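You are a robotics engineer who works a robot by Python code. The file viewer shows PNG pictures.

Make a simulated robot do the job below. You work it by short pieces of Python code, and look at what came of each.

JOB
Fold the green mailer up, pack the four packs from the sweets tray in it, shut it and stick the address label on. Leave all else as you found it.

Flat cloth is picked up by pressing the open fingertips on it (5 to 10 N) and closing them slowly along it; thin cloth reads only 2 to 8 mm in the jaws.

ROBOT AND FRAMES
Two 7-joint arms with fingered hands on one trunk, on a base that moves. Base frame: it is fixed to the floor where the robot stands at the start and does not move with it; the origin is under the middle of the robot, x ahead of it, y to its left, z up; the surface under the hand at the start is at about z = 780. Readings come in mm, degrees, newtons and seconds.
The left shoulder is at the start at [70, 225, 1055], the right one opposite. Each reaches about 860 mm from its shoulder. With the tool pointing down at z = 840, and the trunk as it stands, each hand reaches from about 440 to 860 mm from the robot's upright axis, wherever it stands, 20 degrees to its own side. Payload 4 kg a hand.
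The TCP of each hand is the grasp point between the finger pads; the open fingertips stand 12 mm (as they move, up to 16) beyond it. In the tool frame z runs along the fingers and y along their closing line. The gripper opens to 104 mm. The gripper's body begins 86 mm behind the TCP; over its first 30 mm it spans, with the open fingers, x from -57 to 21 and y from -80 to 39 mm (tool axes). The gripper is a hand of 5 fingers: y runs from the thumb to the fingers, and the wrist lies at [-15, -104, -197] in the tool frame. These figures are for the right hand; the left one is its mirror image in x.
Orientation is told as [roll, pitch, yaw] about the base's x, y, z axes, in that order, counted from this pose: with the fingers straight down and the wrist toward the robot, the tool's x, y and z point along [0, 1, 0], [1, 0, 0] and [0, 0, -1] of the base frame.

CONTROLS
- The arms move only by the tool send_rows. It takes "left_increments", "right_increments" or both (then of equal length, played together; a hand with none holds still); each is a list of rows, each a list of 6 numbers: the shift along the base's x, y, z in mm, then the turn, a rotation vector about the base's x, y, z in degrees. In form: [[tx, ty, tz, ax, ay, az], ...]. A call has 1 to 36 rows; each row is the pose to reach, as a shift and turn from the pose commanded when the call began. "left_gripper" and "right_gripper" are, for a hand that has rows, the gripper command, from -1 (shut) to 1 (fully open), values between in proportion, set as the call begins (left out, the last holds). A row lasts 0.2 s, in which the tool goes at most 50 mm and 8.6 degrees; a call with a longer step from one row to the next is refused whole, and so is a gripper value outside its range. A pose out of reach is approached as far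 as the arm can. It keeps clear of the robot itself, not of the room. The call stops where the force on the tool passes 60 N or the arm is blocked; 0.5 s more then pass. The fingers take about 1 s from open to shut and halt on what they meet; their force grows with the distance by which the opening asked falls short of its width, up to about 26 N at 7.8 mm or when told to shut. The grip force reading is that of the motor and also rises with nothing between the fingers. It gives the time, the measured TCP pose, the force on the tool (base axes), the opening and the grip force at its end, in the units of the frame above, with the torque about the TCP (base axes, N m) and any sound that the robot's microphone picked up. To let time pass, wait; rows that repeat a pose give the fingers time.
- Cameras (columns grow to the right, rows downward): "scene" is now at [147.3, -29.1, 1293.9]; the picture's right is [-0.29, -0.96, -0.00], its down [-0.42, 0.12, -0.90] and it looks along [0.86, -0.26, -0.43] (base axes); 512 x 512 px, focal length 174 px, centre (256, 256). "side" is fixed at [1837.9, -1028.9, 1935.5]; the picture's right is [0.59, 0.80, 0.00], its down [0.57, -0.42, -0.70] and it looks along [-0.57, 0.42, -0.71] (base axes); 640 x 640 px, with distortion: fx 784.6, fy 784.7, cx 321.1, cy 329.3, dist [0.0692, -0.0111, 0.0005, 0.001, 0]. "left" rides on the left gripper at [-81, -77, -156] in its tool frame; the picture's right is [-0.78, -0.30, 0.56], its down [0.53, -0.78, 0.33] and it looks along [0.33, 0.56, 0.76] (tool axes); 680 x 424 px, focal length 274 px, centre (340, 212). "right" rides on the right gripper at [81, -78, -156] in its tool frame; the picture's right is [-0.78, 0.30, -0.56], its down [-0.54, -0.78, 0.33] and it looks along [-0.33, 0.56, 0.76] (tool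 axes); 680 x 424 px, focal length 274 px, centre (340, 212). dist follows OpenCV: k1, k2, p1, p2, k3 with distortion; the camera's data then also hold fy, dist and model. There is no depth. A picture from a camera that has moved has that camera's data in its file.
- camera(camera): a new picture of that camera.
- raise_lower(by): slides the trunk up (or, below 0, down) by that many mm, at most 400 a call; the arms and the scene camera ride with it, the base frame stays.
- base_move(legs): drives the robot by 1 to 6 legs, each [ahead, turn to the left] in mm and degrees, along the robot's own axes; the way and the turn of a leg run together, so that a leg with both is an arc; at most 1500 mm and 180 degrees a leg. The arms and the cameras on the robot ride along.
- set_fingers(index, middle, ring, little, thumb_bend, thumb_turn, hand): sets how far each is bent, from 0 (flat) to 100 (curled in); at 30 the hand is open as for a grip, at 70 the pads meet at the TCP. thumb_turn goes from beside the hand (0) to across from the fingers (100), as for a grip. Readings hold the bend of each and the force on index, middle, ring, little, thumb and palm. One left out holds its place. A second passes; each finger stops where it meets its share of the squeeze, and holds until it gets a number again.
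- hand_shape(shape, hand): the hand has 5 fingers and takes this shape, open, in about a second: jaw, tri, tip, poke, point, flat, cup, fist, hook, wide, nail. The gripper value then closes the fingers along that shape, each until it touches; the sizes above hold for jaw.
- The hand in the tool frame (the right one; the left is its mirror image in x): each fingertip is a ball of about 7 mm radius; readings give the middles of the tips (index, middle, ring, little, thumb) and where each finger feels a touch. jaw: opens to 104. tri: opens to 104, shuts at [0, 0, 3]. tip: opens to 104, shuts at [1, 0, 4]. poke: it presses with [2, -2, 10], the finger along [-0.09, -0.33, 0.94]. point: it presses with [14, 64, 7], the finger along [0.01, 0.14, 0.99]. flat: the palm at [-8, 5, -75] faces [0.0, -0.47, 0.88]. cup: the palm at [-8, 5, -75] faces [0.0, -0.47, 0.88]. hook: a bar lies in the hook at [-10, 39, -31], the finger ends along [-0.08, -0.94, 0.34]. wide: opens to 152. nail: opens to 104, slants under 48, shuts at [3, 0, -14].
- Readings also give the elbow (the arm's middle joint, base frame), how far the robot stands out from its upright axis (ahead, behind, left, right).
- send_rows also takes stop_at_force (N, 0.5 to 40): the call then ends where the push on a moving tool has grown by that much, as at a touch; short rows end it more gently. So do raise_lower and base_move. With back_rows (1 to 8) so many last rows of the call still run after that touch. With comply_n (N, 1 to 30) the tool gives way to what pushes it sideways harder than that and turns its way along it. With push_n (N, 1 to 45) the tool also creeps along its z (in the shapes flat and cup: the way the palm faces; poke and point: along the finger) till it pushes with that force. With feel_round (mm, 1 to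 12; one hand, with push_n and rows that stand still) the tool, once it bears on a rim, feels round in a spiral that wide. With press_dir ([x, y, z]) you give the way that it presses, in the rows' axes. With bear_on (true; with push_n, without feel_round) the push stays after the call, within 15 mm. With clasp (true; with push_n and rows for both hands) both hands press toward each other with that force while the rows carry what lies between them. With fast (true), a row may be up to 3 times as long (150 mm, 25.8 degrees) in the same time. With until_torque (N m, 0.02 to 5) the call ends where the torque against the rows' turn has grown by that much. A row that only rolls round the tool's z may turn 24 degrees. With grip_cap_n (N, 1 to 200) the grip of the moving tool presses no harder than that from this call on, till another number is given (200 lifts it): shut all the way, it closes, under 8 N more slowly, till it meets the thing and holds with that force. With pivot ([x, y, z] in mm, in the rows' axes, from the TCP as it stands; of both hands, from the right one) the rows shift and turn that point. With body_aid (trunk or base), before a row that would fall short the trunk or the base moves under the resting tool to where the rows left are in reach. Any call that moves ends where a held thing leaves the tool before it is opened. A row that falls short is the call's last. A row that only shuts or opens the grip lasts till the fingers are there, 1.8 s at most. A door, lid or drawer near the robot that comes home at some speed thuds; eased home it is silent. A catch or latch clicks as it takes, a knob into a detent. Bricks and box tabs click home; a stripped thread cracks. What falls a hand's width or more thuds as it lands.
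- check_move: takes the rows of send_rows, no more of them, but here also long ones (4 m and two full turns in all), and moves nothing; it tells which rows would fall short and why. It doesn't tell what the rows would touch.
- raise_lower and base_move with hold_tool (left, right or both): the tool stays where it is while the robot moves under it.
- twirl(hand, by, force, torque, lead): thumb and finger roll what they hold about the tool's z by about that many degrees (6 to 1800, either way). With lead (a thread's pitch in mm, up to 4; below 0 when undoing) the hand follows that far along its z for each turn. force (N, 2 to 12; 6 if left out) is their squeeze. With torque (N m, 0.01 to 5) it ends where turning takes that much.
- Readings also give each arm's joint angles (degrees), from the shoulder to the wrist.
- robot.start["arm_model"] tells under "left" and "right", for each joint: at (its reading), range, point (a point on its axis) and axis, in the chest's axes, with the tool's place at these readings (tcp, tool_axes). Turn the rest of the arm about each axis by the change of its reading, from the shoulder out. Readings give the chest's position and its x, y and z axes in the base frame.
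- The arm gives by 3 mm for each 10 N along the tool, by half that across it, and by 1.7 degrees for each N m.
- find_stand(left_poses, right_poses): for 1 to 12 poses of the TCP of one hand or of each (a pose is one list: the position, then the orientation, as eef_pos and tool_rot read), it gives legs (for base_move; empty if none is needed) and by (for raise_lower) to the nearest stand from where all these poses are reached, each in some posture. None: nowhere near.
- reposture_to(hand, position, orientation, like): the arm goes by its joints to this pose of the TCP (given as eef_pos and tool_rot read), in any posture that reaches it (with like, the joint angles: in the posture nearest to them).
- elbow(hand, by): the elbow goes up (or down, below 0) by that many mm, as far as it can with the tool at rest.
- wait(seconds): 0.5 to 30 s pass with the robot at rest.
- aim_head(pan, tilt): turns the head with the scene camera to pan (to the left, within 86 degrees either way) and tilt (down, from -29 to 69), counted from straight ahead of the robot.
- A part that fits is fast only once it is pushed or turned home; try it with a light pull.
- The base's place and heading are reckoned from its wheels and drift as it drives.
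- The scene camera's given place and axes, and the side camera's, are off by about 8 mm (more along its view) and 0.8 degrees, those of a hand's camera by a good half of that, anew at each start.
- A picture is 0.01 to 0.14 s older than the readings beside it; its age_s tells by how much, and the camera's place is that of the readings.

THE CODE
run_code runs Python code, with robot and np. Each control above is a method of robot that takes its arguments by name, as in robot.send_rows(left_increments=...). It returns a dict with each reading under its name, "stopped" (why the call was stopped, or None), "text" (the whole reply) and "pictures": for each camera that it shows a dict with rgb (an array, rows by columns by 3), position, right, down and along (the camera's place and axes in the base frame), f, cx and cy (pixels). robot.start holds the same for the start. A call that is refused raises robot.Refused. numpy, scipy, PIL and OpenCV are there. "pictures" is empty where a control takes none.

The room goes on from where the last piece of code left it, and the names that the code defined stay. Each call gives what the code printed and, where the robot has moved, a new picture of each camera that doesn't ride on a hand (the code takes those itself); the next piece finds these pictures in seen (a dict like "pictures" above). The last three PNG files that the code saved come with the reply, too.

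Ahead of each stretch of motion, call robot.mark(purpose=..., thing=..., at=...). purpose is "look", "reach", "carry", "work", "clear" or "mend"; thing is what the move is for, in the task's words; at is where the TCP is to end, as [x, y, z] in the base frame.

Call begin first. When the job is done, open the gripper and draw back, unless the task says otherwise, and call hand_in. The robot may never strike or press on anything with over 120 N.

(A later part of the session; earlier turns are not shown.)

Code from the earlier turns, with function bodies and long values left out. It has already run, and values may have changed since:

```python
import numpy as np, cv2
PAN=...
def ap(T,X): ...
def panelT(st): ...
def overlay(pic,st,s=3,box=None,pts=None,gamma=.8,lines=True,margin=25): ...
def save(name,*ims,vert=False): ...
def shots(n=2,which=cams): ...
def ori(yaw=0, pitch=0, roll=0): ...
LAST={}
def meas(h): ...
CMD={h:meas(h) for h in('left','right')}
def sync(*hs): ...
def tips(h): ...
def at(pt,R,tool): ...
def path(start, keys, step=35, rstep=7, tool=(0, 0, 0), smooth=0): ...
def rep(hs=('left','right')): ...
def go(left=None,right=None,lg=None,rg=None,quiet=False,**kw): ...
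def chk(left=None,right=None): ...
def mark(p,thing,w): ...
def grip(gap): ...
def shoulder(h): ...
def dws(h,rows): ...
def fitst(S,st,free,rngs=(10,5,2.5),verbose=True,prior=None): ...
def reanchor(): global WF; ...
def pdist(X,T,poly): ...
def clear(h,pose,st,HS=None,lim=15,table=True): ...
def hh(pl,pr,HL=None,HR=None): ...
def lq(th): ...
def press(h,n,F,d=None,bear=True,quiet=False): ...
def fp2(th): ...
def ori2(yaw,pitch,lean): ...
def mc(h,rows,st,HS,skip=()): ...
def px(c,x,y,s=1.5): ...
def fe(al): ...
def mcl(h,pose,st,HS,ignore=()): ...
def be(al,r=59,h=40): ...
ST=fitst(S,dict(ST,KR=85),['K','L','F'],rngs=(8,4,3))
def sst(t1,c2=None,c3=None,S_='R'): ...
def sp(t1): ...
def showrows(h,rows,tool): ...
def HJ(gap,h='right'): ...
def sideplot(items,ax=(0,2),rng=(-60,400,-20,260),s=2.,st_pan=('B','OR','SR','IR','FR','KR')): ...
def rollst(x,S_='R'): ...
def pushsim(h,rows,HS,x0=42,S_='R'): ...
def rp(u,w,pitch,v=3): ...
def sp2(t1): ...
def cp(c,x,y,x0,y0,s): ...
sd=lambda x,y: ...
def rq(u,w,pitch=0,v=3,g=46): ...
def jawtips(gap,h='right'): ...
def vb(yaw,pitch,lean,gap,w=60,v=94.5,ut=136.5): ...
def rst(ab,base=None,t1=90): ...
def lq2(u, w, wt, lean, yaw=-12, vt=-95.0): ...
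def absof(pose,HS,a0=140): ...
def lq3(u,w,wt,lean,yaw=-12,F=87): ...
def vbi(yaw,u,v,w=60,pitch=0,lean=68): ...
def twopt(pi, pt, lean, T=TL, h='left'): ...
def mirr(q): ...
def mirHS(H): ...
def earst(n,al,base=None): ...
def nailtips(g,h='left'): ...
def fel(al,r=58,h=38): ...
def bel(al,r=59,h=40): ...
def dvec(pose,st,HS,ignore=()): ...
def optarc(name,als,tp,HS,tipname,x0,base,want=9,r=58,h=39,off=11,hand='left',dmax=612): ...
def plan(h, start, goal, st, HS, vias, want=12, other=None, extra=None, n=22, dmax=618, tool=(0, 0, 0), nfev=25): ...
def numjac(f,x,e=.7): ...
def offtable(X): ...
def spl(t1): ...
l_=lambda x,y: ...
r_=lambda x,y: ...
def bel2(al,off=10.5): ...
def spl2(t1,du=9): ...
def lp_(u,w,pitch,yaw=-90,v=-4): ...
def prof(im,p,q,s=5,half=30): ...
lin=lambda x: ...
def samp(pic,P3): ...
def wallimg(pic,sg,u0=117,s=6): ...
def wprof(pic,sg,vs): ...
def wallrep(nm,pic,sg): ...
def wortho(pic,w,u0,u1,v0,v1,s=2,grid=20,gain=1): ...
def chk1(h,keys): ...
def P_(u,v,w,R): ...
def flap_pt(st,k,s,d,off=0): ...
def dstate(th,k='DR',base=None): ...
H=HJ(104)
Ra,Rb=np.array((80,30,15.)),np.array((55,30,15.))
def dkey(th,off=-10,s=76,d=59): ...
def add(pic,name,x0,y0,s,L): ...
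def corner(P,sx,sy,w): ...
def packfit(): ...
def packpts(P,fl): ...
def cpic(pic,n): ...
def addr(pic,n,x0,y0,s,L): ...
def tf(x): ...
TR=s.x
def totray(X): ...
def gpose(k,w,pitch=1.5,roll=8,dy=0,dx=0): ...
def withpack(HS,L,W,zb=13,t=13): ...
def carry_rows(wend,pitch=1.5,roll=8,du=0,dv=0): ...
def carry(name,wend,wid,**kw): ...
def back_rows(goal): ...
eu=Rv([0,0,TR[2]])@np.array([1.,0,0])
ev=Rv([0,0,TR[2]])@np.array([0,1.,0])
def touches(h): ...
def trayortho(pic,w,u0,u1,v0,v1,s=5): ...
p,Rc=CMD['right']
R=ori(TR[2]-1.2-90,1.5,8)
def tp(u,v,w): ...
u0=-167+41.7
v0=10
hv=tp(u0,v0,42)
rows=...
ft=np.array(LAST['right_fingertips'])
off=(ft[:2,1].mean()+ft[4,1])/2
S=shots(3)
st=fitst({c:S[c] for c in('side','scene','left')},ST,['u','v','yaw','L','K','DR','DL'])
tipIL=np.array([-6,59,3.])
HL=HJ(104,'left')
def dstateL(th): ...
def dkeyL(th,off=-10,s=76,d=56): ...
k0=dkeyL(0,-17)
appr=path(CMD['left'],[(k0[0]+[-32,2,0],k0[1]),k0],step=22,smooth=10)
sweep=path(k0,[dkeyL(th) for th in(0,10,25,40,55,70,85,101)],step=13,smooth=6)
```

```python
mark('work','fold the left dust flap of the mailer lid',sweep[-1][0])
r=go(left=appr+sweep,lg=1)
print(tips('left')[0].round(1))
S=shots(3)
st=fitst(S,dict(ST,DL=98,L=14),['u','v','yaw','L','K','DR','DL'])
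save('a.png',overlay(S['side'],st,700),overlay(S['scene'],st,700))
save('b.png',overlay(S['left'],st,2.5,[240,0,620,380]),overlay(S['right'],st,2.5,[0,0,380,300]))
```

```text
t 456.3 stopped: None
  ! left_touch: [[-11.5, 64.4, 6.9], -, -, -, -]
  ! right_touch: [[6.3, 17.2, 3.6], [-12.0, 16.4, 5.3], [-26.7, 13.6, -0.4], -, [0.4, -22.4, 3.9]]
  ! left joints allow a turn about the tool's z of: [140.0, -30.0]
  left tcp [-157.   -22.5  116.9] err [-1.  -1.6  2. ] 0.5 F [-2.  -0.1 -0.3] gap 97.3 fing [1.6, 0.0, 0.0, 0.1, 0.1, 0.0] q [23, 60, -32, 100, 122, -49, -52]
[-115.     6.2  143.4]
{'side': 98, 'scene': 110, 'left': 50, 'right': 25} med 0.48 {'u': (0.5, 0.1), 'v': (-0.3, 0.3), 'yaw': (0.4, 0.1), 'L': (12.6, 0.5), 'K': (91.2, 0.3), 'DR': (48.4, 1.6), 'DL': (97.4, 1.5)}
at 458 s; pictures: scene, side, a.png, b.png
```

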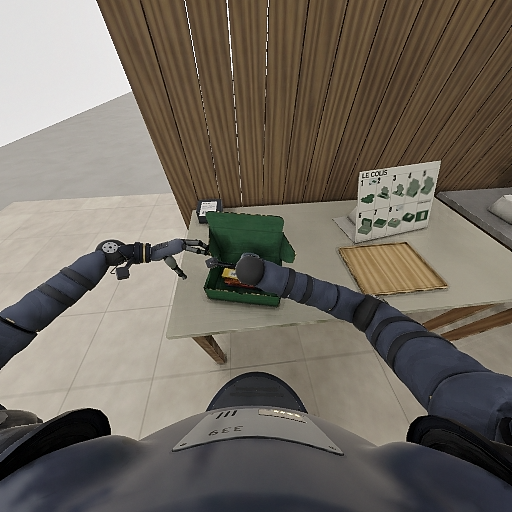

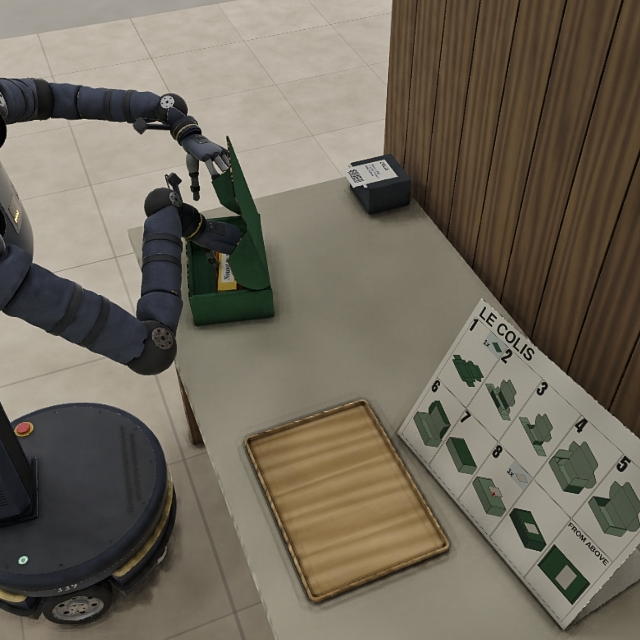

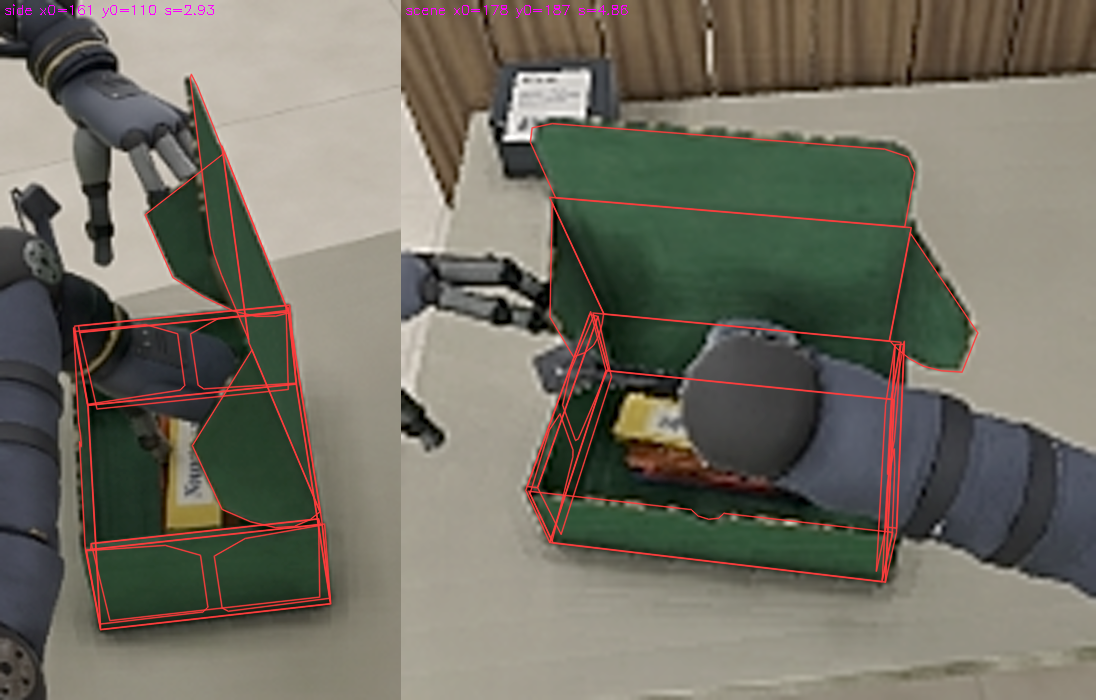

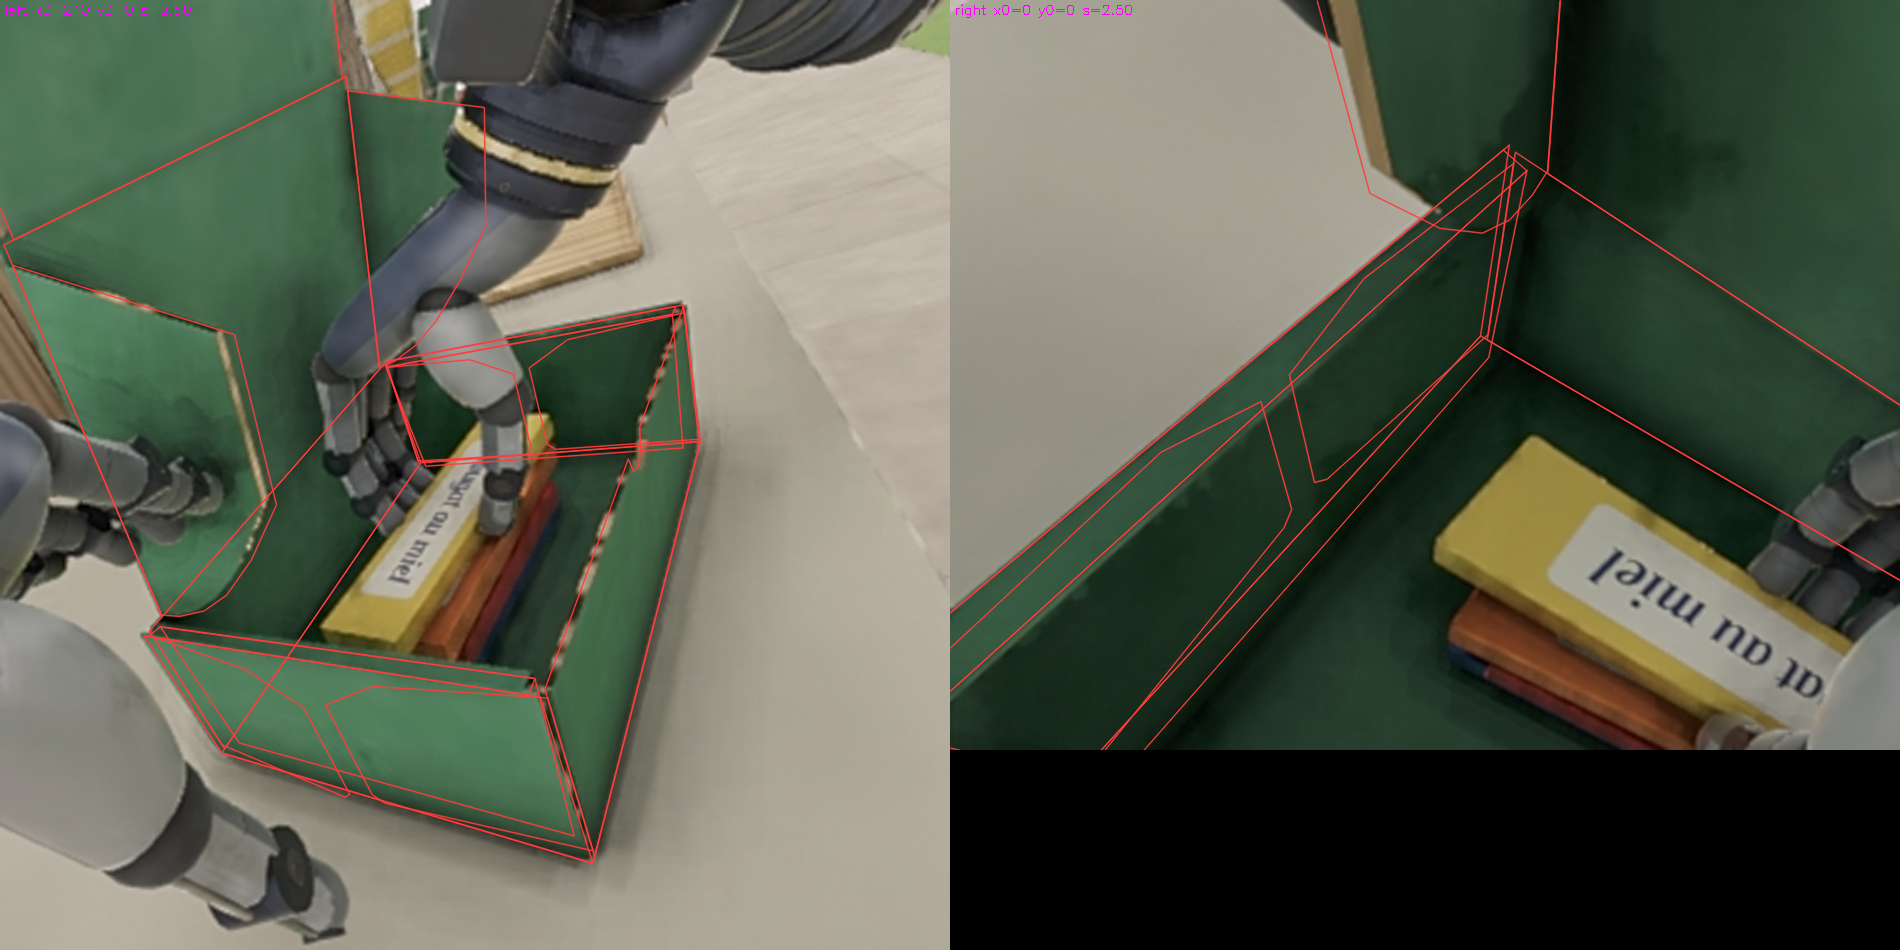

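```python
ST.update(u=.3,v=0,yaw=.2,K=90.5,L=10.5,DL=50,DR=47)
def pan_pt(st,k,u,a,off):
    v0={'L':160,'T':318}[k];return ap(panelT(st)[k],np.array([u,v0+a,off],float))
def pan_n(st,k):return panelT(st)[k][:3,2]
def touch_pose(h,R,HS,st,k,u,a,side,tool,names=None):
    # put the tool point over (u,a) of panel k and slide the hand along the normal till its nearest part touches (side -1: outer face)
    n=pan_n(st,k)*side;q=at(pan_pt(st,k,u,a,side*45),R,tool);N,C,r=HS;T=panelT(st)[k]
    for _ in range(80):
        d=pdist(q[0]+C@R.T,T,PAN[k][3])-r
        if names:d=np.where(np.isin(N,names),d,99)
        m=d.min()
        if m<.05:break
        q=(q[0]-n*min(m,10),R)
    i=d.argmin();X=ap(np.linalg.inv(T),q[0]+R@C[i]);return q,str(N[i]),X[1]-{'L':160,'T':318,'DL':160,'DR':160}[k],X[0]
midR=np.array([-3,59,3.5]);midL=np.array([3,59,3.5])
Ls=[]
for yaw,pit,rol in[(0,70,0),(15,70,0),(25,70,0),(25,60,0),(30,70,20)]:
    q,n,a_,u_=touch_pose('right',ori(yaw,pit,rol),H,ST,'L',15,118,1,midR)
    print((yaw,pit,rol),q[0].round(0),n,round(a_),round(u_),dws('right',[q]),[(T_,mcl('right',q,dict(ST,T=T_),H,ignore=[(x,'L') for x in set(H[0])])) for T_ in(60,75,90)],clear('right',q,ST,H,lim=8))
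supp=touch_pose('right',ori(20,70,0),H,ST,'L',15,118,1,midR)[0]
FT=['index_tip','middle_tip','ring_tip','index','middle','ring']
res=[]
for yaw in(-20,-35,-50,-65):
  for rol in(-30,-15,0,15):
    for p0,p1 in[(15,30),(25,35),(25,50)]:
        m=[];info=[]
        for T_ in(0,30,60,90,120):
            st=dict(ST,T=T_);R=ori(yaw,p0+(p1-p0)*T_/120,rol)
            q,n,a_,u_=touch_pose('left',R,HL,st,'T',-25,56,-1,midL,FT)
            c=mcl('left',q,st,HL,ignore=[(x,'T') for x in FT])[0];hcl=hh(q,supp,HL,H)[0] if T_<=60 else 99
            m.append(min(c,hcl-8));info.append((n,int(a_)))
        res.append((min(m),yaw,rol,p0,p1,info))
res.sort(key=lambda x:-x[0])
for x in res[:16]:print(x)
```

```text
(0, 70, 0) [ 12.  28. 141.] middle_tip 118 23 [450] [(60, (22.0, 'ring', 'T')), (75, (14.9, 'ring', 'T')), (90, (2.2, 'ring', 'T'))] {('middle_tip', 'L'): 0, ('index_tip', 'L'): 1, ('ring_tip', 'L'): 3}
(15, 70, 0) [ 18.  25. 141.] ring_tip 119 40 [416] [(60, (21.4, 'ring', 'T')), (75, (15.2, 'ring', 'T')), (90, (3.8, 'ring', 'T'))] {('ring_tip', 'L'): 0, ('middle_tip', 'L'): 1, ('index_tip', 'L'): 7}
(25, 70, 0) [ 22.  22. 140.] ring_tip 119 39 [402] [(60, (16.9, 'wrist', 'F')), (75, (15.8, 'ring', 'T')), (90, (5.1, 'ring', 'T'))] {('ring_tip', 'L'): 0, ('middle_tip', 'L'): 4}
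(25, 60, 0) [ 26.  13. 145.] ring_tip 119 39 [365] [(60, (16.1, 'ring', 'T')), (75, (7.6, 'ring', 'T')), (90, (-2.6, 'middle', 'T'))] {('ring_tip', 'L'): 0, ('middle_tip', 'L'): 5, ('ring', 'L'): 7}
(30, 70, 20) [  8.  13. 144.] ring_tip 110 37 [403] [(60, (19.0, 'wrist', 'F')), (75, (19.0, 'wrist', 'F')), (90, (11.8, 'index', 'T'))] {('ring_tip', 'L'): 0, ('middle_tip', 'L'): 5, ('ring', 'L'): 7}
(22.3, -20, 15, 15, 30, [('index', 74), ('index_tip', 56), ('index_tip', 58), ('index_tip', 59), ('middle_tip', 52)])
(22.3, -20, 15, 25, 35, [('index', 78), ('index_tip', 71), ('index_tip', 58), ('index_tip', 59), ('middle_tip', 52)])
(21.3, -20, 15, 25, 50, [('index', 78), ('index_tip', 71), ('index_tip', 58), ('index_tip', 59), ('middle_tip', 52)])
(17.3, -35, 15, 15, 30, [('index', 75), ('index_tip', 58), ('index_tip', 60), ('index_tip', 61), ('middle_tip', 51)])
(17.1, -35, 15, 25, 35, [('index', 78), ('index_tip', 72), ('index_tip', 60), ('index_tip', 61), ('middle_tip', 51)])
(15.7, -35, 15, 25, 50, [('index', 78), ('index_tip', 72), ('index_tip', 60), ('index_tip', 61), ('middle_tip', 51)])
(15.3, -20, 0, 15, 30, [('index', 77), ('index_tip', 58), ('index_tip', 59), ('middle_tip', 53), ('ring_tip', 47)])
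(15.3, -20, 0, 25, 35, [('index', 76), ('index_tip', 65), ('index_tip', 59), ('middle_tip', 53), ('ring_tip', 48)])
(14.4, -20, 0, 25, 50, [('index', 76), ('index_tip', 72), ('index_tip', 59), ('middle_tip', 53), ('middle_tip', 53)])
(13.6, -50, 15, 15, 30, [('index', 75), ('index_tip', 59), ('index_tip', 61), ('index_tip', 63), ('ring_tip', 36)])
(13.1, -50, 15, 25, 35, [('index', 78), ('index_tip', 72), ('index_tip', 61), ('index_tip', 63), ('ring_tip', 36)])
(12.1, -35, 0, 15, 30, [('index', 78), ('index_tip', 59), ('index_tip', 61), ('middle_tip', 51), ('ring_tip', 43)])
(11.9, -35, 0, 25, 35, [('index', 76), ('index_tip', 59), ('index_tip', 61), ('middle_tip', 51), ('ring_tip', 43)])
(11.3, -20, -15, 15, 30, [('index_tip', 72), ('index_tip', 60), ('middle_tip', 52), ('ring_tip', 48), ('ring_tip', 52)])
(11.1, -50, 15, 25, 50, [('index', 78), ('index_tip', 72), ('index_tip', 61), ('index_tip', 63), ('ring_tip', 37)])
(10.8, -65, 15, 15, 30, [('index', 75), ('index_tip', 59), ('index_tip', 63), ('index_tip', 64), ('ring_tip', 33)])
at 458 s; pictures: none, as the robot has not moved
```

```python
H66=HJ(66);mid66=np.array([-3,40,3.5])
supp,n,a_,u_=touch_pose('right',ori(6,70,0),H66,dict(ST,L=11.5),'L',0,118,1,mid66);print(supp[0].round(0),n,a_,u_)
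def tkey(T_,lift=0,st0=None):
    st=dict(ST if st0 is None else st0,T=T_);R=ori(-25,15+15*T_/120,8)
    q=touch_pose('left',R,HL,st,'T',-22,55,-1,midL,FT)[0];return (q[0]-pan_n(st,'T')*lift,R)
t0=tkey(0,8);print(t0[0].round(0))
sync('left');pl,Rl=CMD['left']
lk=[(pl+[-48,-6,4],Rl),P_(-225,-35,215,ori(-45,24,-5)),P_(-140,-10,318,ori(-32,17,5)),(t0[0]+[-10,3,38],t0[1]),t0]
b1=path(CMD['left'],lk[:1],step=16);rowsL=b1+path(b1[-1],lk[1:],step=34,smooth=14)
pr,Rr=meas('right')
rk=[(pr+[0,-2,38],ori(0,6,6)),P_(0,-2,125,ori(3,35,3)),(supp[0]+[0,-12,0],supp[1]),supp]
rowsR=[CMD['right']]*2+path(CMD['right'],rk,step=20,rstep=6.5,smooth=10)
print(len(rowsL),len(rowsR))
n=max(len(rowsL),len(rowsR));rowsL+=[rowsL[-1]]*(n-len(rowsL));rowsR+=[rowsR[-1]]*(n-len(rowsR))
for a_,b_ in zip(rowsL,rowsR):print(a_[0].round(0),mcl('left',a_,ST,HL),b_[0].round(0),mcl('right',b_,ST,H66),hh(a_,b_,HL,H66)[0])
chk(left=rowsL+[tkey(T_) for T_ in(30,60,90,120)],right=rowsR+[supp]*4)
```

```text
[ -1.  32. 158.] middle_tip 117.56745416880858 7.91156474225692
[-45.  17. 284.]
15 15
[-169.  -24.  118.] (-9.5, 'middle', 'DL') [-1.  2. 48.] (12.7, 'ring', 'L') 100
[-181.  -25.  119.] (-8.7, 'middle', 'DL') [-1.  2. 48.] (12.7, 'ring', 'L') 107
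[-193.  -27.  120.] (-8.0, 'middle_tip', 'DL') [-1.  1. 67.] (11.2, 'ring', 'L') 121
[-205.  -28.  121.] (2.5, 'middle_tip', 'DL') [-1.  0. 85.] (9.9, 'ring', 'L') 136
[-212.  -31.  152.] (2.5, 'index_tip', 'DL') [-1. -0. 97.] (12.3, 'ring', 'L') 136
[-218.  -33.  184.] (10.9, 'index_tip', 'DL') [ -1.  -1. 104.] (15.6, 'ring', 'L') 142
[-222.  -34.  215.] (36.2, 'index_tip', 'DL') [ -1.  -1. 111.] (16.8, 'ring', 'L') 154
[-204.  -29.  241.] (47.9, 'index_tip', 'DL') [ -0.  -2. 119.] (18.6, 'ring', 'L') 146
[-183.  -23.  265.] (33.7, 'index_tip', 'T') [ -0.  -1. 126.] (19.9, 'ring', 'L') 140
[-163.  -17.  290.] (16.2, 'index_tip', 'T') [ -0.   2. 132.] (19.2, 'ring', 'L') 139
[-142.  -11.  313.] (15.9, 'index_tip', 'T') [ -0.   6. 138.] (18.6, 'ring', 'L') 144
[-113.   -0.  319.] (17.6, 'index_tip', 'T') [ -1.  10. 143.] (18.5, 'ring', 'L') 135
[-83.  10. 320.] (23.6, 'index_tip', 'T') [ -1.  14. 149.] (16.5, 'middle_tip', 'L') 114
[-54.  19. 314.] (26.4, 'index_tip', 'T') [ -1.  17. 155.] (14.7, 'middle_tip', 'L') 90
[-45.  17. 284.] (7.3, 'index', 'T') [ -1.  32. 158.] (2.1, 'middle_tip', 'L') 62
check: left hand would fall short: row 18 (row 18: joint 4 at its end (1 is at the shoulder); short by 33.0 mm and 4.0 degrees; another posture of the arm reaches the last pose; with body_aid the robot looks for a place from which the rows are in reach)
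left fingertips at the last pose, as now bent (base frame): [[660.0, -448.0, 988.0], [650.0, -434.0, 988.0], [639.0, -422.0, 994.0], [622.0, -419.0, 1011.0], [568.0, -498.0, 930.0]]
right fingertips at the last pose, as now bent (base frame): [[685.0, -413.0, 956.0], [700.0, -420.0, 955.0], [714.0, -430.0, 955.0], [727.0, -439.0, 982.0], [684.0, -432.0, 911.0]]
at 458 s; pictures: scene, side
```

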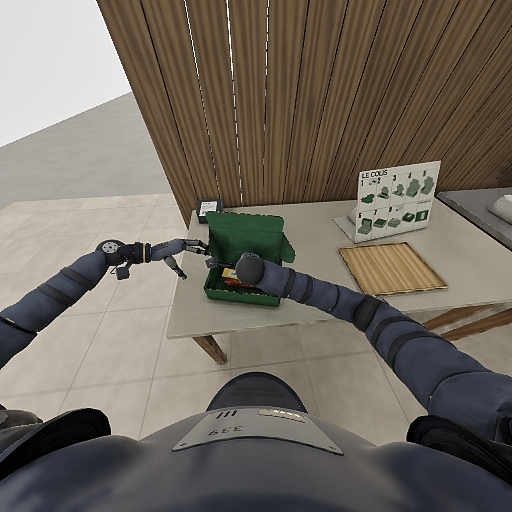

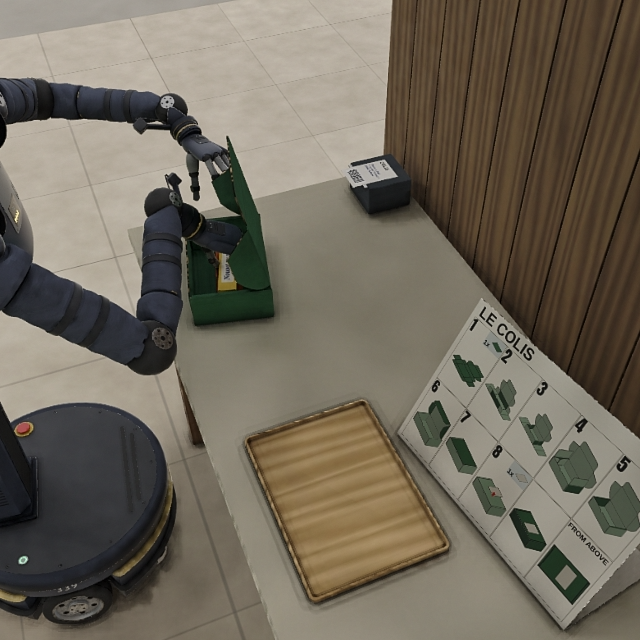

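```python
def tkey(T_,lift=0,st0=None,rr=56):
    st=dict(ST if st0 is None else st0,T=T_);f=T_/120;R=ori(-38-20*min(1,f*1.4),15+13*f,8+14*f);a=55
    for _ in range(3):
        q,n,a_,u_=touch_pose('left',R,HL,st,'T',-22,a,-1,midL,FT)
        if T_>=25:a+=rr-a_
    return (q[0]-pan_n(st,'T')*lift,R)
t0=tkey(0,8)
lk=[(pl+[-52,-6,4],Rl),P_(-232,-35,215,ori(-48,24,-5)),P_(-150,-6,322,ori(-42,17,5)),(t0[0]+[-10,3,40],t0[1]),t0]
b1=path(CMD['left'],lk[:1],step=18);rowsL=b1+path(b1[-1],lk[1:],step=34,smooth=14)
rowsR=[CMD['right']]*2+path(CMD['right'],rk,step=20,rstep=6.5,smooth=10)
n=max(len(rowsL),len(rowsR));rowsL+=[rowsL[-1]]*(n-len(rowsL));rowsR+=[rowsR[-1]]*(n-len(rowsR))
print([mcl('left',a_,ST,HL)[0] for a_ in rowsL],[hh(a_,b_,HL,H66)[0] for a_,b_ in zip(rowsL,rowsR)])
def rback(T_):
    f=np.clip((T_-60)/60,0,1);return (supp[0]+np.array([70,-75,-12])*f,ori(6+14*f,70-8*f,0))
Ts=[0,15,30,45,60,75,90,105,122]
for T_ in Ts:
    q=tkey(T_);st=dict(ST,T=T_);print(T_,q[0].round(0),dws('left',[q]),clear('left',q,st,HL,lim=9),'| R',mcl('right',rback(T_),st,H66,ignore=[(x,'L') for x in set(H66[0])]),dws('right',[rback(T_)]),hh(q,rback(T_),HL,H66))
chk(left=rowsL+[tkey(T_) for T_ in Ts],right=rowsR+[rback(T_) for T_ in Ts])
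```

```text
[-8.6, -8.3, 4.6, 6.8, 15.6, 39.6, 51.5, 38.2, 21.2, 21.1, 20.5, 25.3, 26.3, 7.5, 7.5] [103, 114, 132, 130, 135, 146, 152, 144, 142, 146, 141, 131, 107, 84, 77]
0 [-57.  17. 282.] [339] {('index', 'T'): 0, ('index_tip', 'T'): 1} | R (16.1, 'ring', 'T') [435] (72, 'index_tip', 'middle')
15 [-59.  -1. 279.] [320] {('index_tip', 'T'): 0, ('index', 'T'): 0} | R (16.3, 'ring', 'T') [435] (63, 'index_tip', 'middle')
30 [-62. -12. 271.] [308] {('index_tip', 'T'): 0, ('index', 'T'): 3} | R (16.5, 'ring', 'T') [435] (53, 'index_tip', 'middle')
45 [-65. -20. 260.] [301] {('index_tip', 'T'): 0, ('index', 'T'): 7} | R (16.6, 'ring', 'T') [435] (43, 'index_tip', 'index')
60 [-67. -25. 247.] [300] {('index_tip', 'T'): 0, ('middle_tip', 'T'): 8} | R (12.5, 'ring', 'T') [435] (32, 'index_tip', 'index')
75 [-69. -26. 232.] [304] {('index_tip', 'T'): 0, ('middle_tip', 'T'): 5} | R (6.2, 'ring', 'T') [405] (29, 'index_tip', 'index')
90 [-70. -24. 216.] [311] {('index_tip', 'T'): 0, ('middle_tip', 'T'): 2, ('ring_tip', 'T'): 8} | R (-8.4, 'ring', 'T') [376] (38, 'index_tip', 'index')
105 [-71. -35. 195.] [302] {('middle_tip', 'T'): 0, ('index_tip', 'T'): 2, ('ring_tip', 'T'): 3} | R (-8.0, 'ring', 'T') [349] (47, 'index_tip', 'index')
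122 [-71. -38. 168.] [306] {('middle_tip', 'T'): 0, ('ring_tip', 'T'): 0} | R (6.3, 'ring_tip', 'T') [323] (59, 'index_tip', 'index_tip')
check: every row is in reach
left fingertips at the last pose, as now bent (base frame): [[648.0, -464.0, 969.0], [647.0, -447.0, 973.0], [644.0, -433.0, 983.0], [632.0, -426.0, 1003.0], [540.0, -443.0, 920.0]]
right fingertips at the last pose, as now bent (base frame): [[708.0, -511.0, 942.0], [725.0, -514.0, 941.0], [740.0, -520.0, 942.0], [756.0, -522.0, 969.0], [711.0, -535.0, 900.0]]
at 458 s; pictures: scene, side
```

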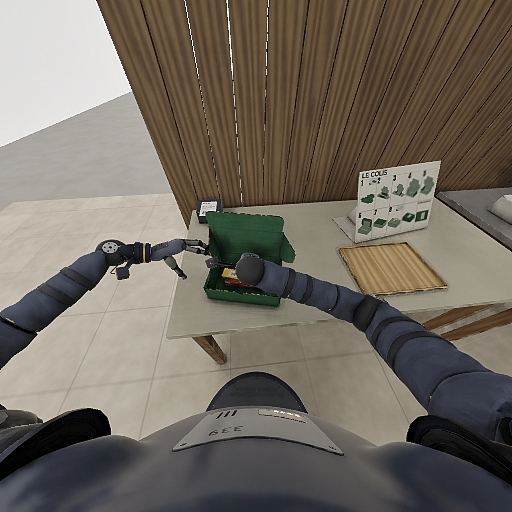

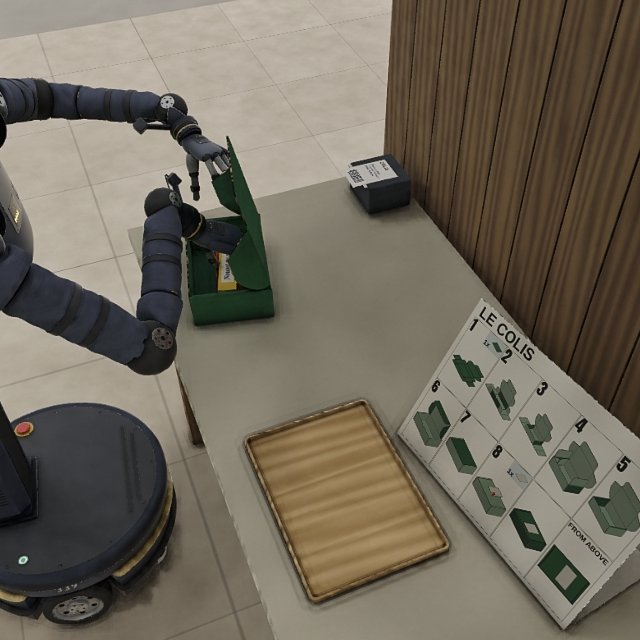

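```python
supp,n,a_,u_=touch_pose('right',ori(6,72,0),H66,dict(ST,L=11.5),'L',0,110,1,mid66);print(supp[0].round(0),a_)
rk=[(pr+[0,-2,38],ori(0,6,6)),P_(0,-2,122,ori(3,35,3)),(supp[0]+[0,-12,0],supp[1]),supp]
rowsR=[CMD['right']]*3+path(CMD['right'],rk,step=20,rstep=6.5,smooth=10)
rowsL=b1+path(b1[-1],lk[1:],step=32,smooth=14)
n=max(len(rowsL),len(rowsR));rowsL+=[rowsL[-1]]*(n-len(rowsL));rowsR+=[rowsR[-1]]*(n-len(rowsR))
print(min(mcl('right',b_,ST,H66) for b_ in rowsR[:-1]),clear('right',supp,ST,H66,lim=14))
mark('reach','tuck flap of the mailer lid',t0[0])
# the left eases off first, while the right still holds the box
go(left=rowsL[:2],lg=1,quiet=True)
r=go(left=rowsL[2:],right=rowsR[1:-1] if np.allclose(rowsR[-1][0],rowsR[-2][0]) else rowsR[2:],lg=1,rg=grip(66))
print(tips('left').round(0),tips('right').round(0))
S=shots(3)
st=fitst(S,ST,['u','v','yaw','L','K','DR','DL'])
save('a.png',overlay(S['side'],st,700),overlay(S['scene'],st,700))
save('b.png',overlay(S['left'],st,1.4,[0,0,680,424]),overlay(S['right'],st,1.4,[0,0,680,424]))
```

```text
[ -1.  34. 150.] 109.5824198485659
(9.9, 'ring', 'L') {('middle_tip', 'L'): 2, ('ring_tip', 'L'): 3, ('index_tip', 'L'): 4, ('ring', 'L'): 8, ('middle', 'L'): 11}
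t 461.9 stopped: None
  ! left joints allow a turn about the tool's z of: [190.0, -140.0]
  ! right joints allow a turn about the tool's z of: [70.0, -170.0]
  left tcp [-55.   25.6 280.9] err [ 1.6  0.8 -3. ] 0.3 F [ 0.9 -0.2 -0.5] gap 97.5 fing [0.1, 0.0, 0.0, 0.0, 0.0, 0.1] q [64, 45, -47, 122, 61, -73, 17]
  right tcp [  0.3  32.8 147.7] err [ 1.5 -1.7 -2.2] 0.3 F [-0.6  0.   0. ] gap 66.5 fing [0.0, 0.0, 0.0, 0.1, 0.1, 0.0] q [46, 12, -97, 99, -64, -95, 95]
[[-15.  65. 291.]
 [-26.  77. 293.]
 [-41.  87. 300.]
 [-55.  87. 320.]
 [-93. -18. 264.]] [[ -8.  48. 184.]
 [ 10.  49. 184.]
 [ 26.  48. 187.]
 [ 43.  38. 193.]
 [  1.  24. 108.]]
{'side': 79, 'scene': 136, 'left': 81, 'right': 16} med 0.48 {'u': (3.4, 0.3), 'v': (-5.4, 1.2), 'yaw': (0.4, 0.2), 'L': (13.0, 0.9), 'K': (87.5, 0.9), 'DR': (49.4, 1.1), 'DL': (49.1, 0.5)}
at 466 s; pictures: scene, side, a.png, b.png
```

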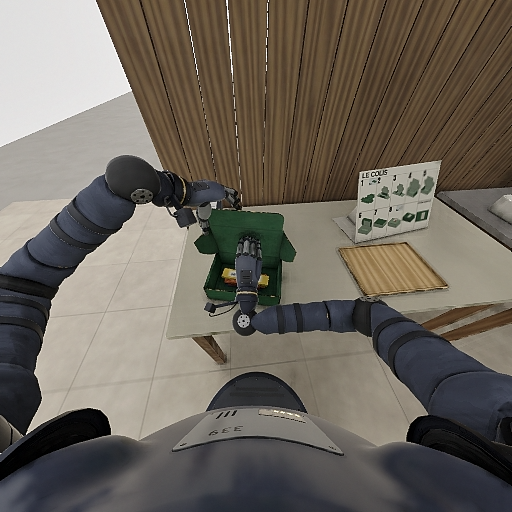

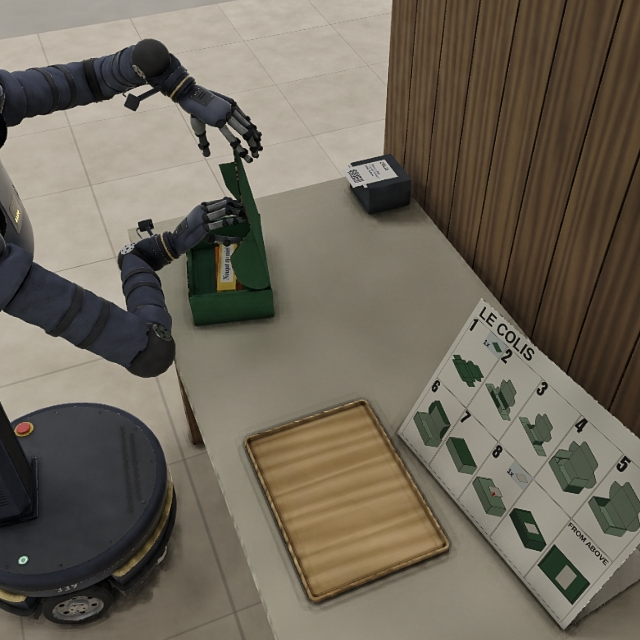

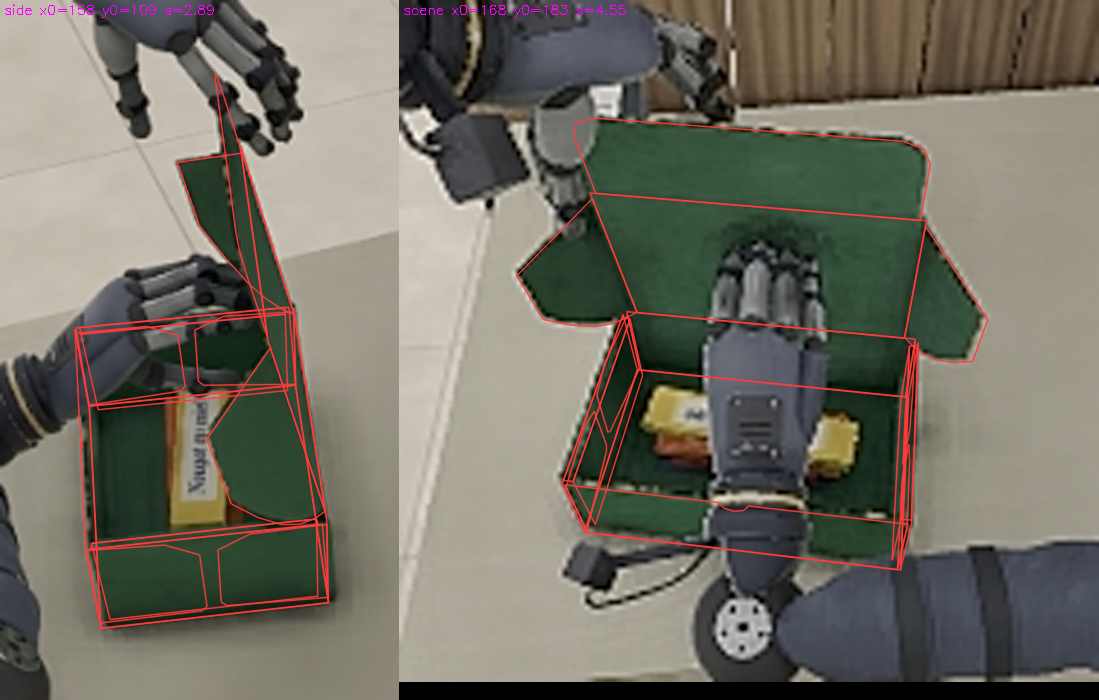

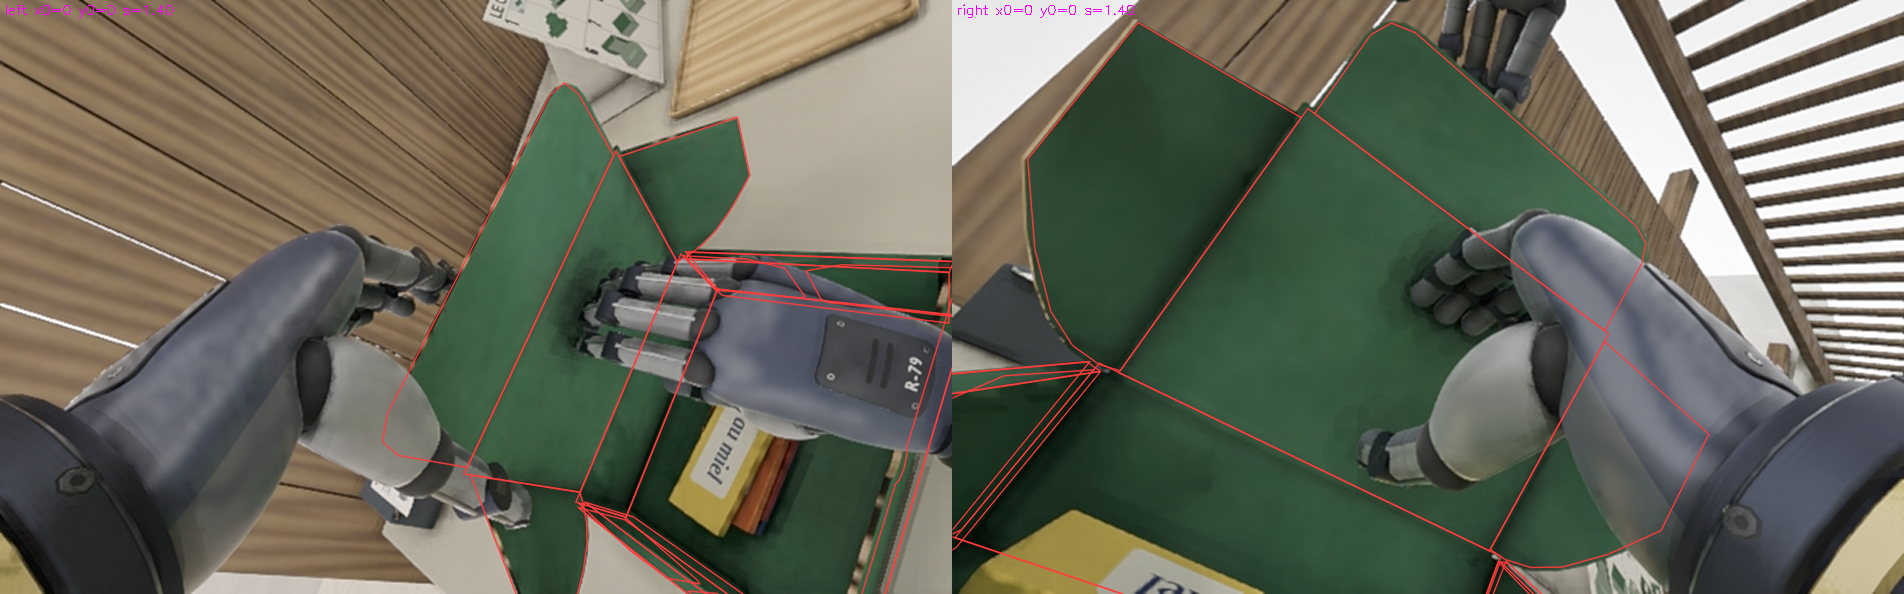

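```python
ST.update(u=2,v=-1,K=90,L=12.2,DL=49,DR=48)
sync()
keys=[tkey(T_) for T_ in(0,15,30,45,58,70)]
rows=path(CMD['left'],keys,step=12,smooth=5)
mark('work','fold the tuck flap of the mailer lid',keys[-1][0])
r=go(left=rows,lg=1);rep(('right',))
S=shots(3)
st=fitst(S,dict(ST,T=68),['u','v','yaw','L','T'])
save('a.png',overlay(S['side'],st,700),overlay(S['scene'],st,700))
save('b.png',overlay(S['left'],st,1.4,[0,0,680,424]),overlay(S['right'],st,1.4,[0,0,680,424]))
```

```text
t 467.8 stopped: None
  ! left_touch: [[-9.2, 60.7, 3.5], -, -, -, -]
  ! right_touch: [[4.9, 41.6, 12.0], [-11.4, 44.8, 8.0], -, -, -]
  ! left joints allow a turn about the tool's z of: [200.0, -50.0]
  left tcp [-67.8 -28.2 239.9] err [-1.   1.6  4.4] 0.8 F [0.7 0.7 5.9] gap 98.3 fing [5.4, 0.0, 0.1, 0.1, 0.0, 0.0] q [47, 61, -43, 132, 69, -48, -6]
t 467.8 stopped: None
  ! left_touch: [[-9.2, 60.7, 3.5], -, -, -, -]
  ! right_touch: [[4.9, 41.6, 12.0], [-11.4, 44.8, 8.0], -, -, -]
  ! left joints allow a turn about the tool's z of: [200.0, -50.0]
  right tcp [ -1.1  31.7 147.5] err [-1.4 -1.1 -0.2] 0.1 F [-1.1 -3.7 -3. ] gap 67.1 fing [2.9, 1.5, 0.0, 0.0, 0.0, 0.0] q [46, 12, -97, 99, -64, -95, 95]
{'side': 76, 'scene': 138, 'left': 36, 'right': 19} med 0.44 {'u': (0.1, 0.3), 'v': (18.9, 0.3), 'yaw': (5.3, 0.2), 'L': (21.0, 0.2), 'T': (42.8, 0.9)}
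at 470 s; pictures: scene, side, a.png, b.png
```

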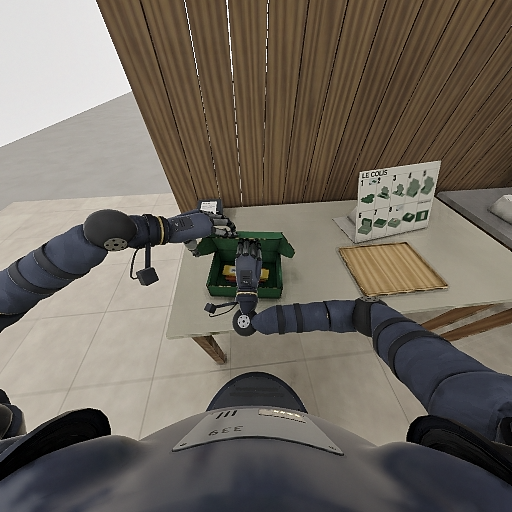

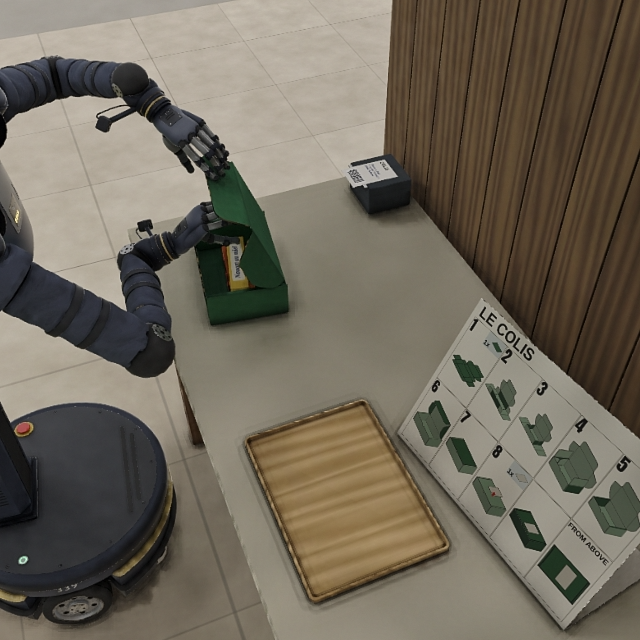

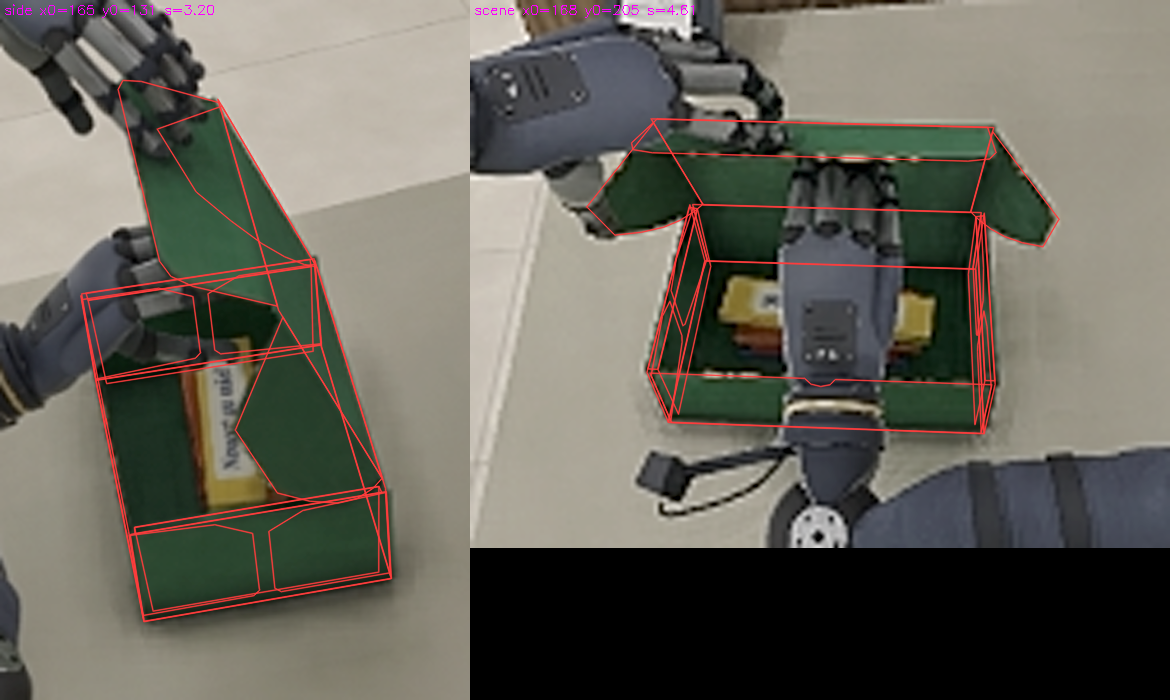

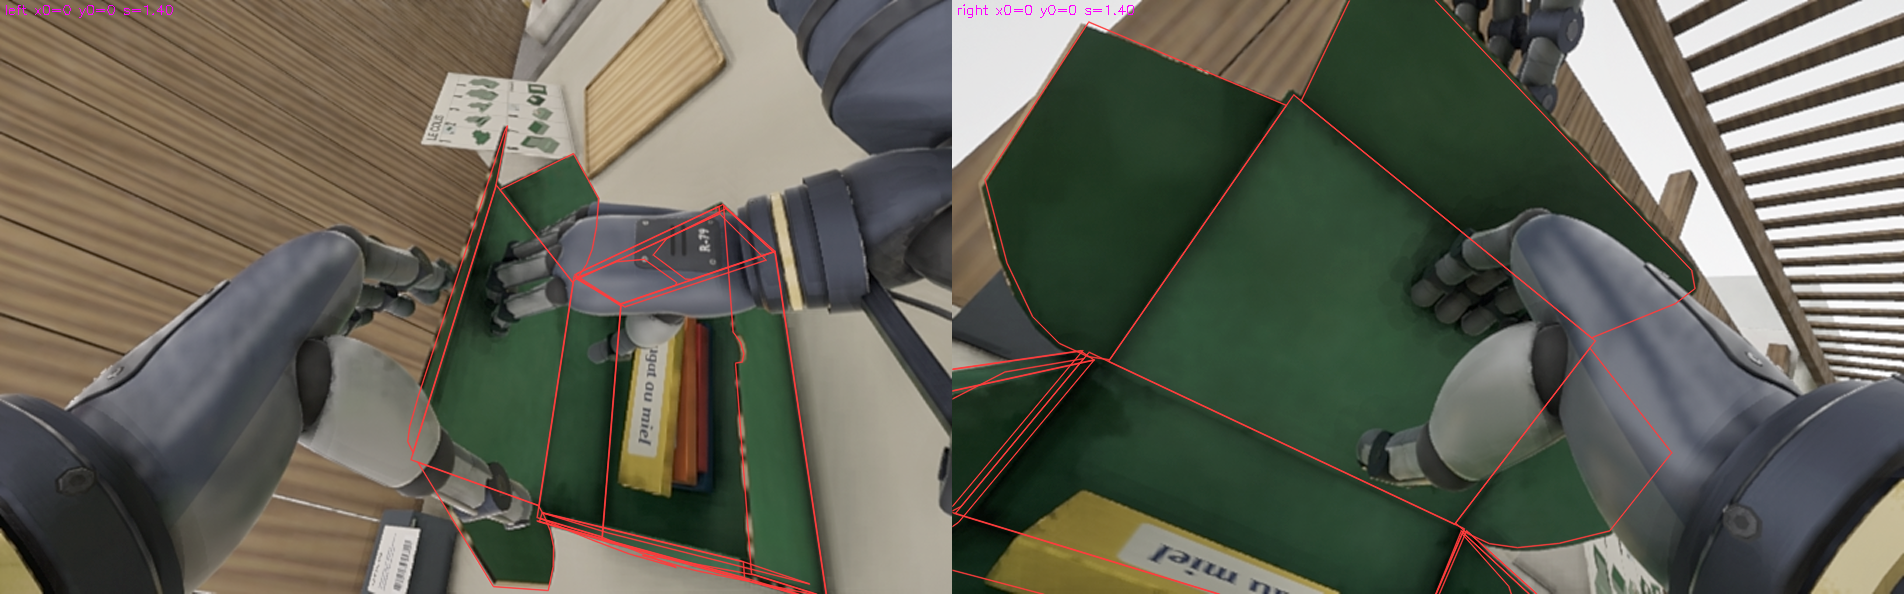

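```python
ST.update(st);reanchor();sync()
print(CMD['left'][0].round(1),CMD['right'][0].round(1),shoulder('left').round(0),shoulder('right').round(0))
print([(i,ap(np.linalg.inv(panelT(ST)['T']),t).round(1)) for i,t in touches('left')])
Rl0=CMD['left'][1]
def tkey2(T_,L_,rr=55):
    st=dict(ST,T=T_,L=L_);f=(T_-43)/75;R=ori(-59.5-3*f,23+5*f,16+6*f);a=55
    for _ in range(3):
        q,n,a_,u_=touch_pose('left',R,HL,st,'T',-24,a,-1,midL,FT);a+=rr-a_
    return q,st
plan_=[(43,21),(55,21),(68,21),(82,20),(98,18),(118,15)]
pr,Rr=CMD['right']
rb=[(pr+np.array(d,float),Rr if i<3 else ori(4+6*(i-2),70-3*(i-2),0)) for i,d in enumerate([(0,0,0),(0,3,-8),(3,-8,-18),(15,-45,-20),(35,-75,-18),(55,-90,-12)])]
for (T_,L_),b_ in zip(plan_,rb):
    q,s_=tkey2(T_,L_);print(T_,q[0].round(0),dws('left',[q]),clear('left',q,s_,HL,lim=9),'| R',clear('right',b_,s_,H66,lim=9),dws('right',[b_]),hh(q,b_,HL,H66)[0])
```

```text
[-72.  -40.6 239.9] [1.000e-01 1.290e+01 1.475e+02] [-170. -446.  390.] [ 280. -436.  391.]
[(0, array([-15.4, 375. ,  -4.1]))]
43 [-73. -38. 244.] [302] {('index_tip', 'T'): 0, ('index', 'T'): 8} | R {('middle_tip', 'L'): 5, ('index_tip', 'L'): 6, ('ring_tip', 'L'): 7} [447] 41
55 [-74. -43. 233.] [297] {('index_tip', 'T'): 0, ('middle_tip', 'T'): 7} | R {('middle_tip', 'L'): 5, ('index_tip', 'L'): 6, ('ring_tip', 'L'): 8} [454] 40
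68 [-74. -46. 220.] [295] {('index_tip', 'T'): 0, ('middle_tip', 'T'): 5} | R {} [453] 38
82 [-74. -43. 208.] [299] {('index_tip', 'T'): 0, ('middle_tip', 'T'): 2, ('ring_tip', 'T'): 8} | R {('thumb', 'F'): 0, ('thumb_tip', 'F'): 7, ('ring', 'T'): 9} [399] 40
98 [-74. -49. 191.] [298] {('middle_tip', 'T'): 0, ('index_tip', 'T'): 2, ('ring_tip', 'T'): 3} | R {('thumb_tip', 'F'): 1, ('thumb', 'F'): 8} [357] 46
118 [-75. -44. 167.] [310] {('ring_tip', 'T'): 0, ('middle_tip', 'T'): 1} | R {} [323] 55
at 470 s; pictures: none, as the robot has not moved
```

```python
rb=[(pr+np.array(d,float),ori(4+a,72-b,0)) for d,a,b in[((0,-8,-3),0,0),((6,-36,-4),3,1),((18,-66,-3),7,3),((34,-88,0),12,5),((52,-98,5),17,8),((70,-100,12),22,11),((84,-98,20),26,14)]]
plan_=[(50,21),(59,21),(70,21),(82,20),(95,19),(107,17),(119,15)]
lr=[]
for (T_,L_),b_ in zip(plan_,rb):
    q,s_=tkey2(T_,L_);q=(q[0]+[1,0,-3],q[1]);lr.append(q);print(T_,q[0].round(0),'| R',clear('right',b_,s_,H66,lim=12),dws('right',[b_]),hh(q,b_,HL,H66)[0])
chk(left=lr,right=rb)
```

```text
50 [-72. -41. 235.] | R {} [439] 36
59 [-73. -44. 226.] | R {} [414] 35
70 [-73. -46. 215.] | R {('thumb', 'F'): 11} [380] 40
82 [-73. -43. 205.] | R {('ring', 'T'): 12} [347] 52
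95 [-73. -52. 189.] | R {} [316] 55
107 [-73. -42. 181.] | R {} [292] 70
119 [-74. -43. 163.] | R {} [275] 80
check: every row is in reach
left fingertips at the last pose, as now bent (base frame): [[651.0, -460.0, 961.0], [650.0, -443.0, 965.0], [647.0, -429.0, 975.0], [635.0, -422.0, 995.0], [542.0, -441.0, 914.0]]
right fingertips at the last pose, as now bent (base frame): [[718.0, -523.0, 981.0], [735.0, -521.0, 981.0], [751.0, -521.0, 984.0], [768.0, -529.0, 992.0], [729.0, -565.0, 913.0]]
at 470 s; pictures: scene, side
```

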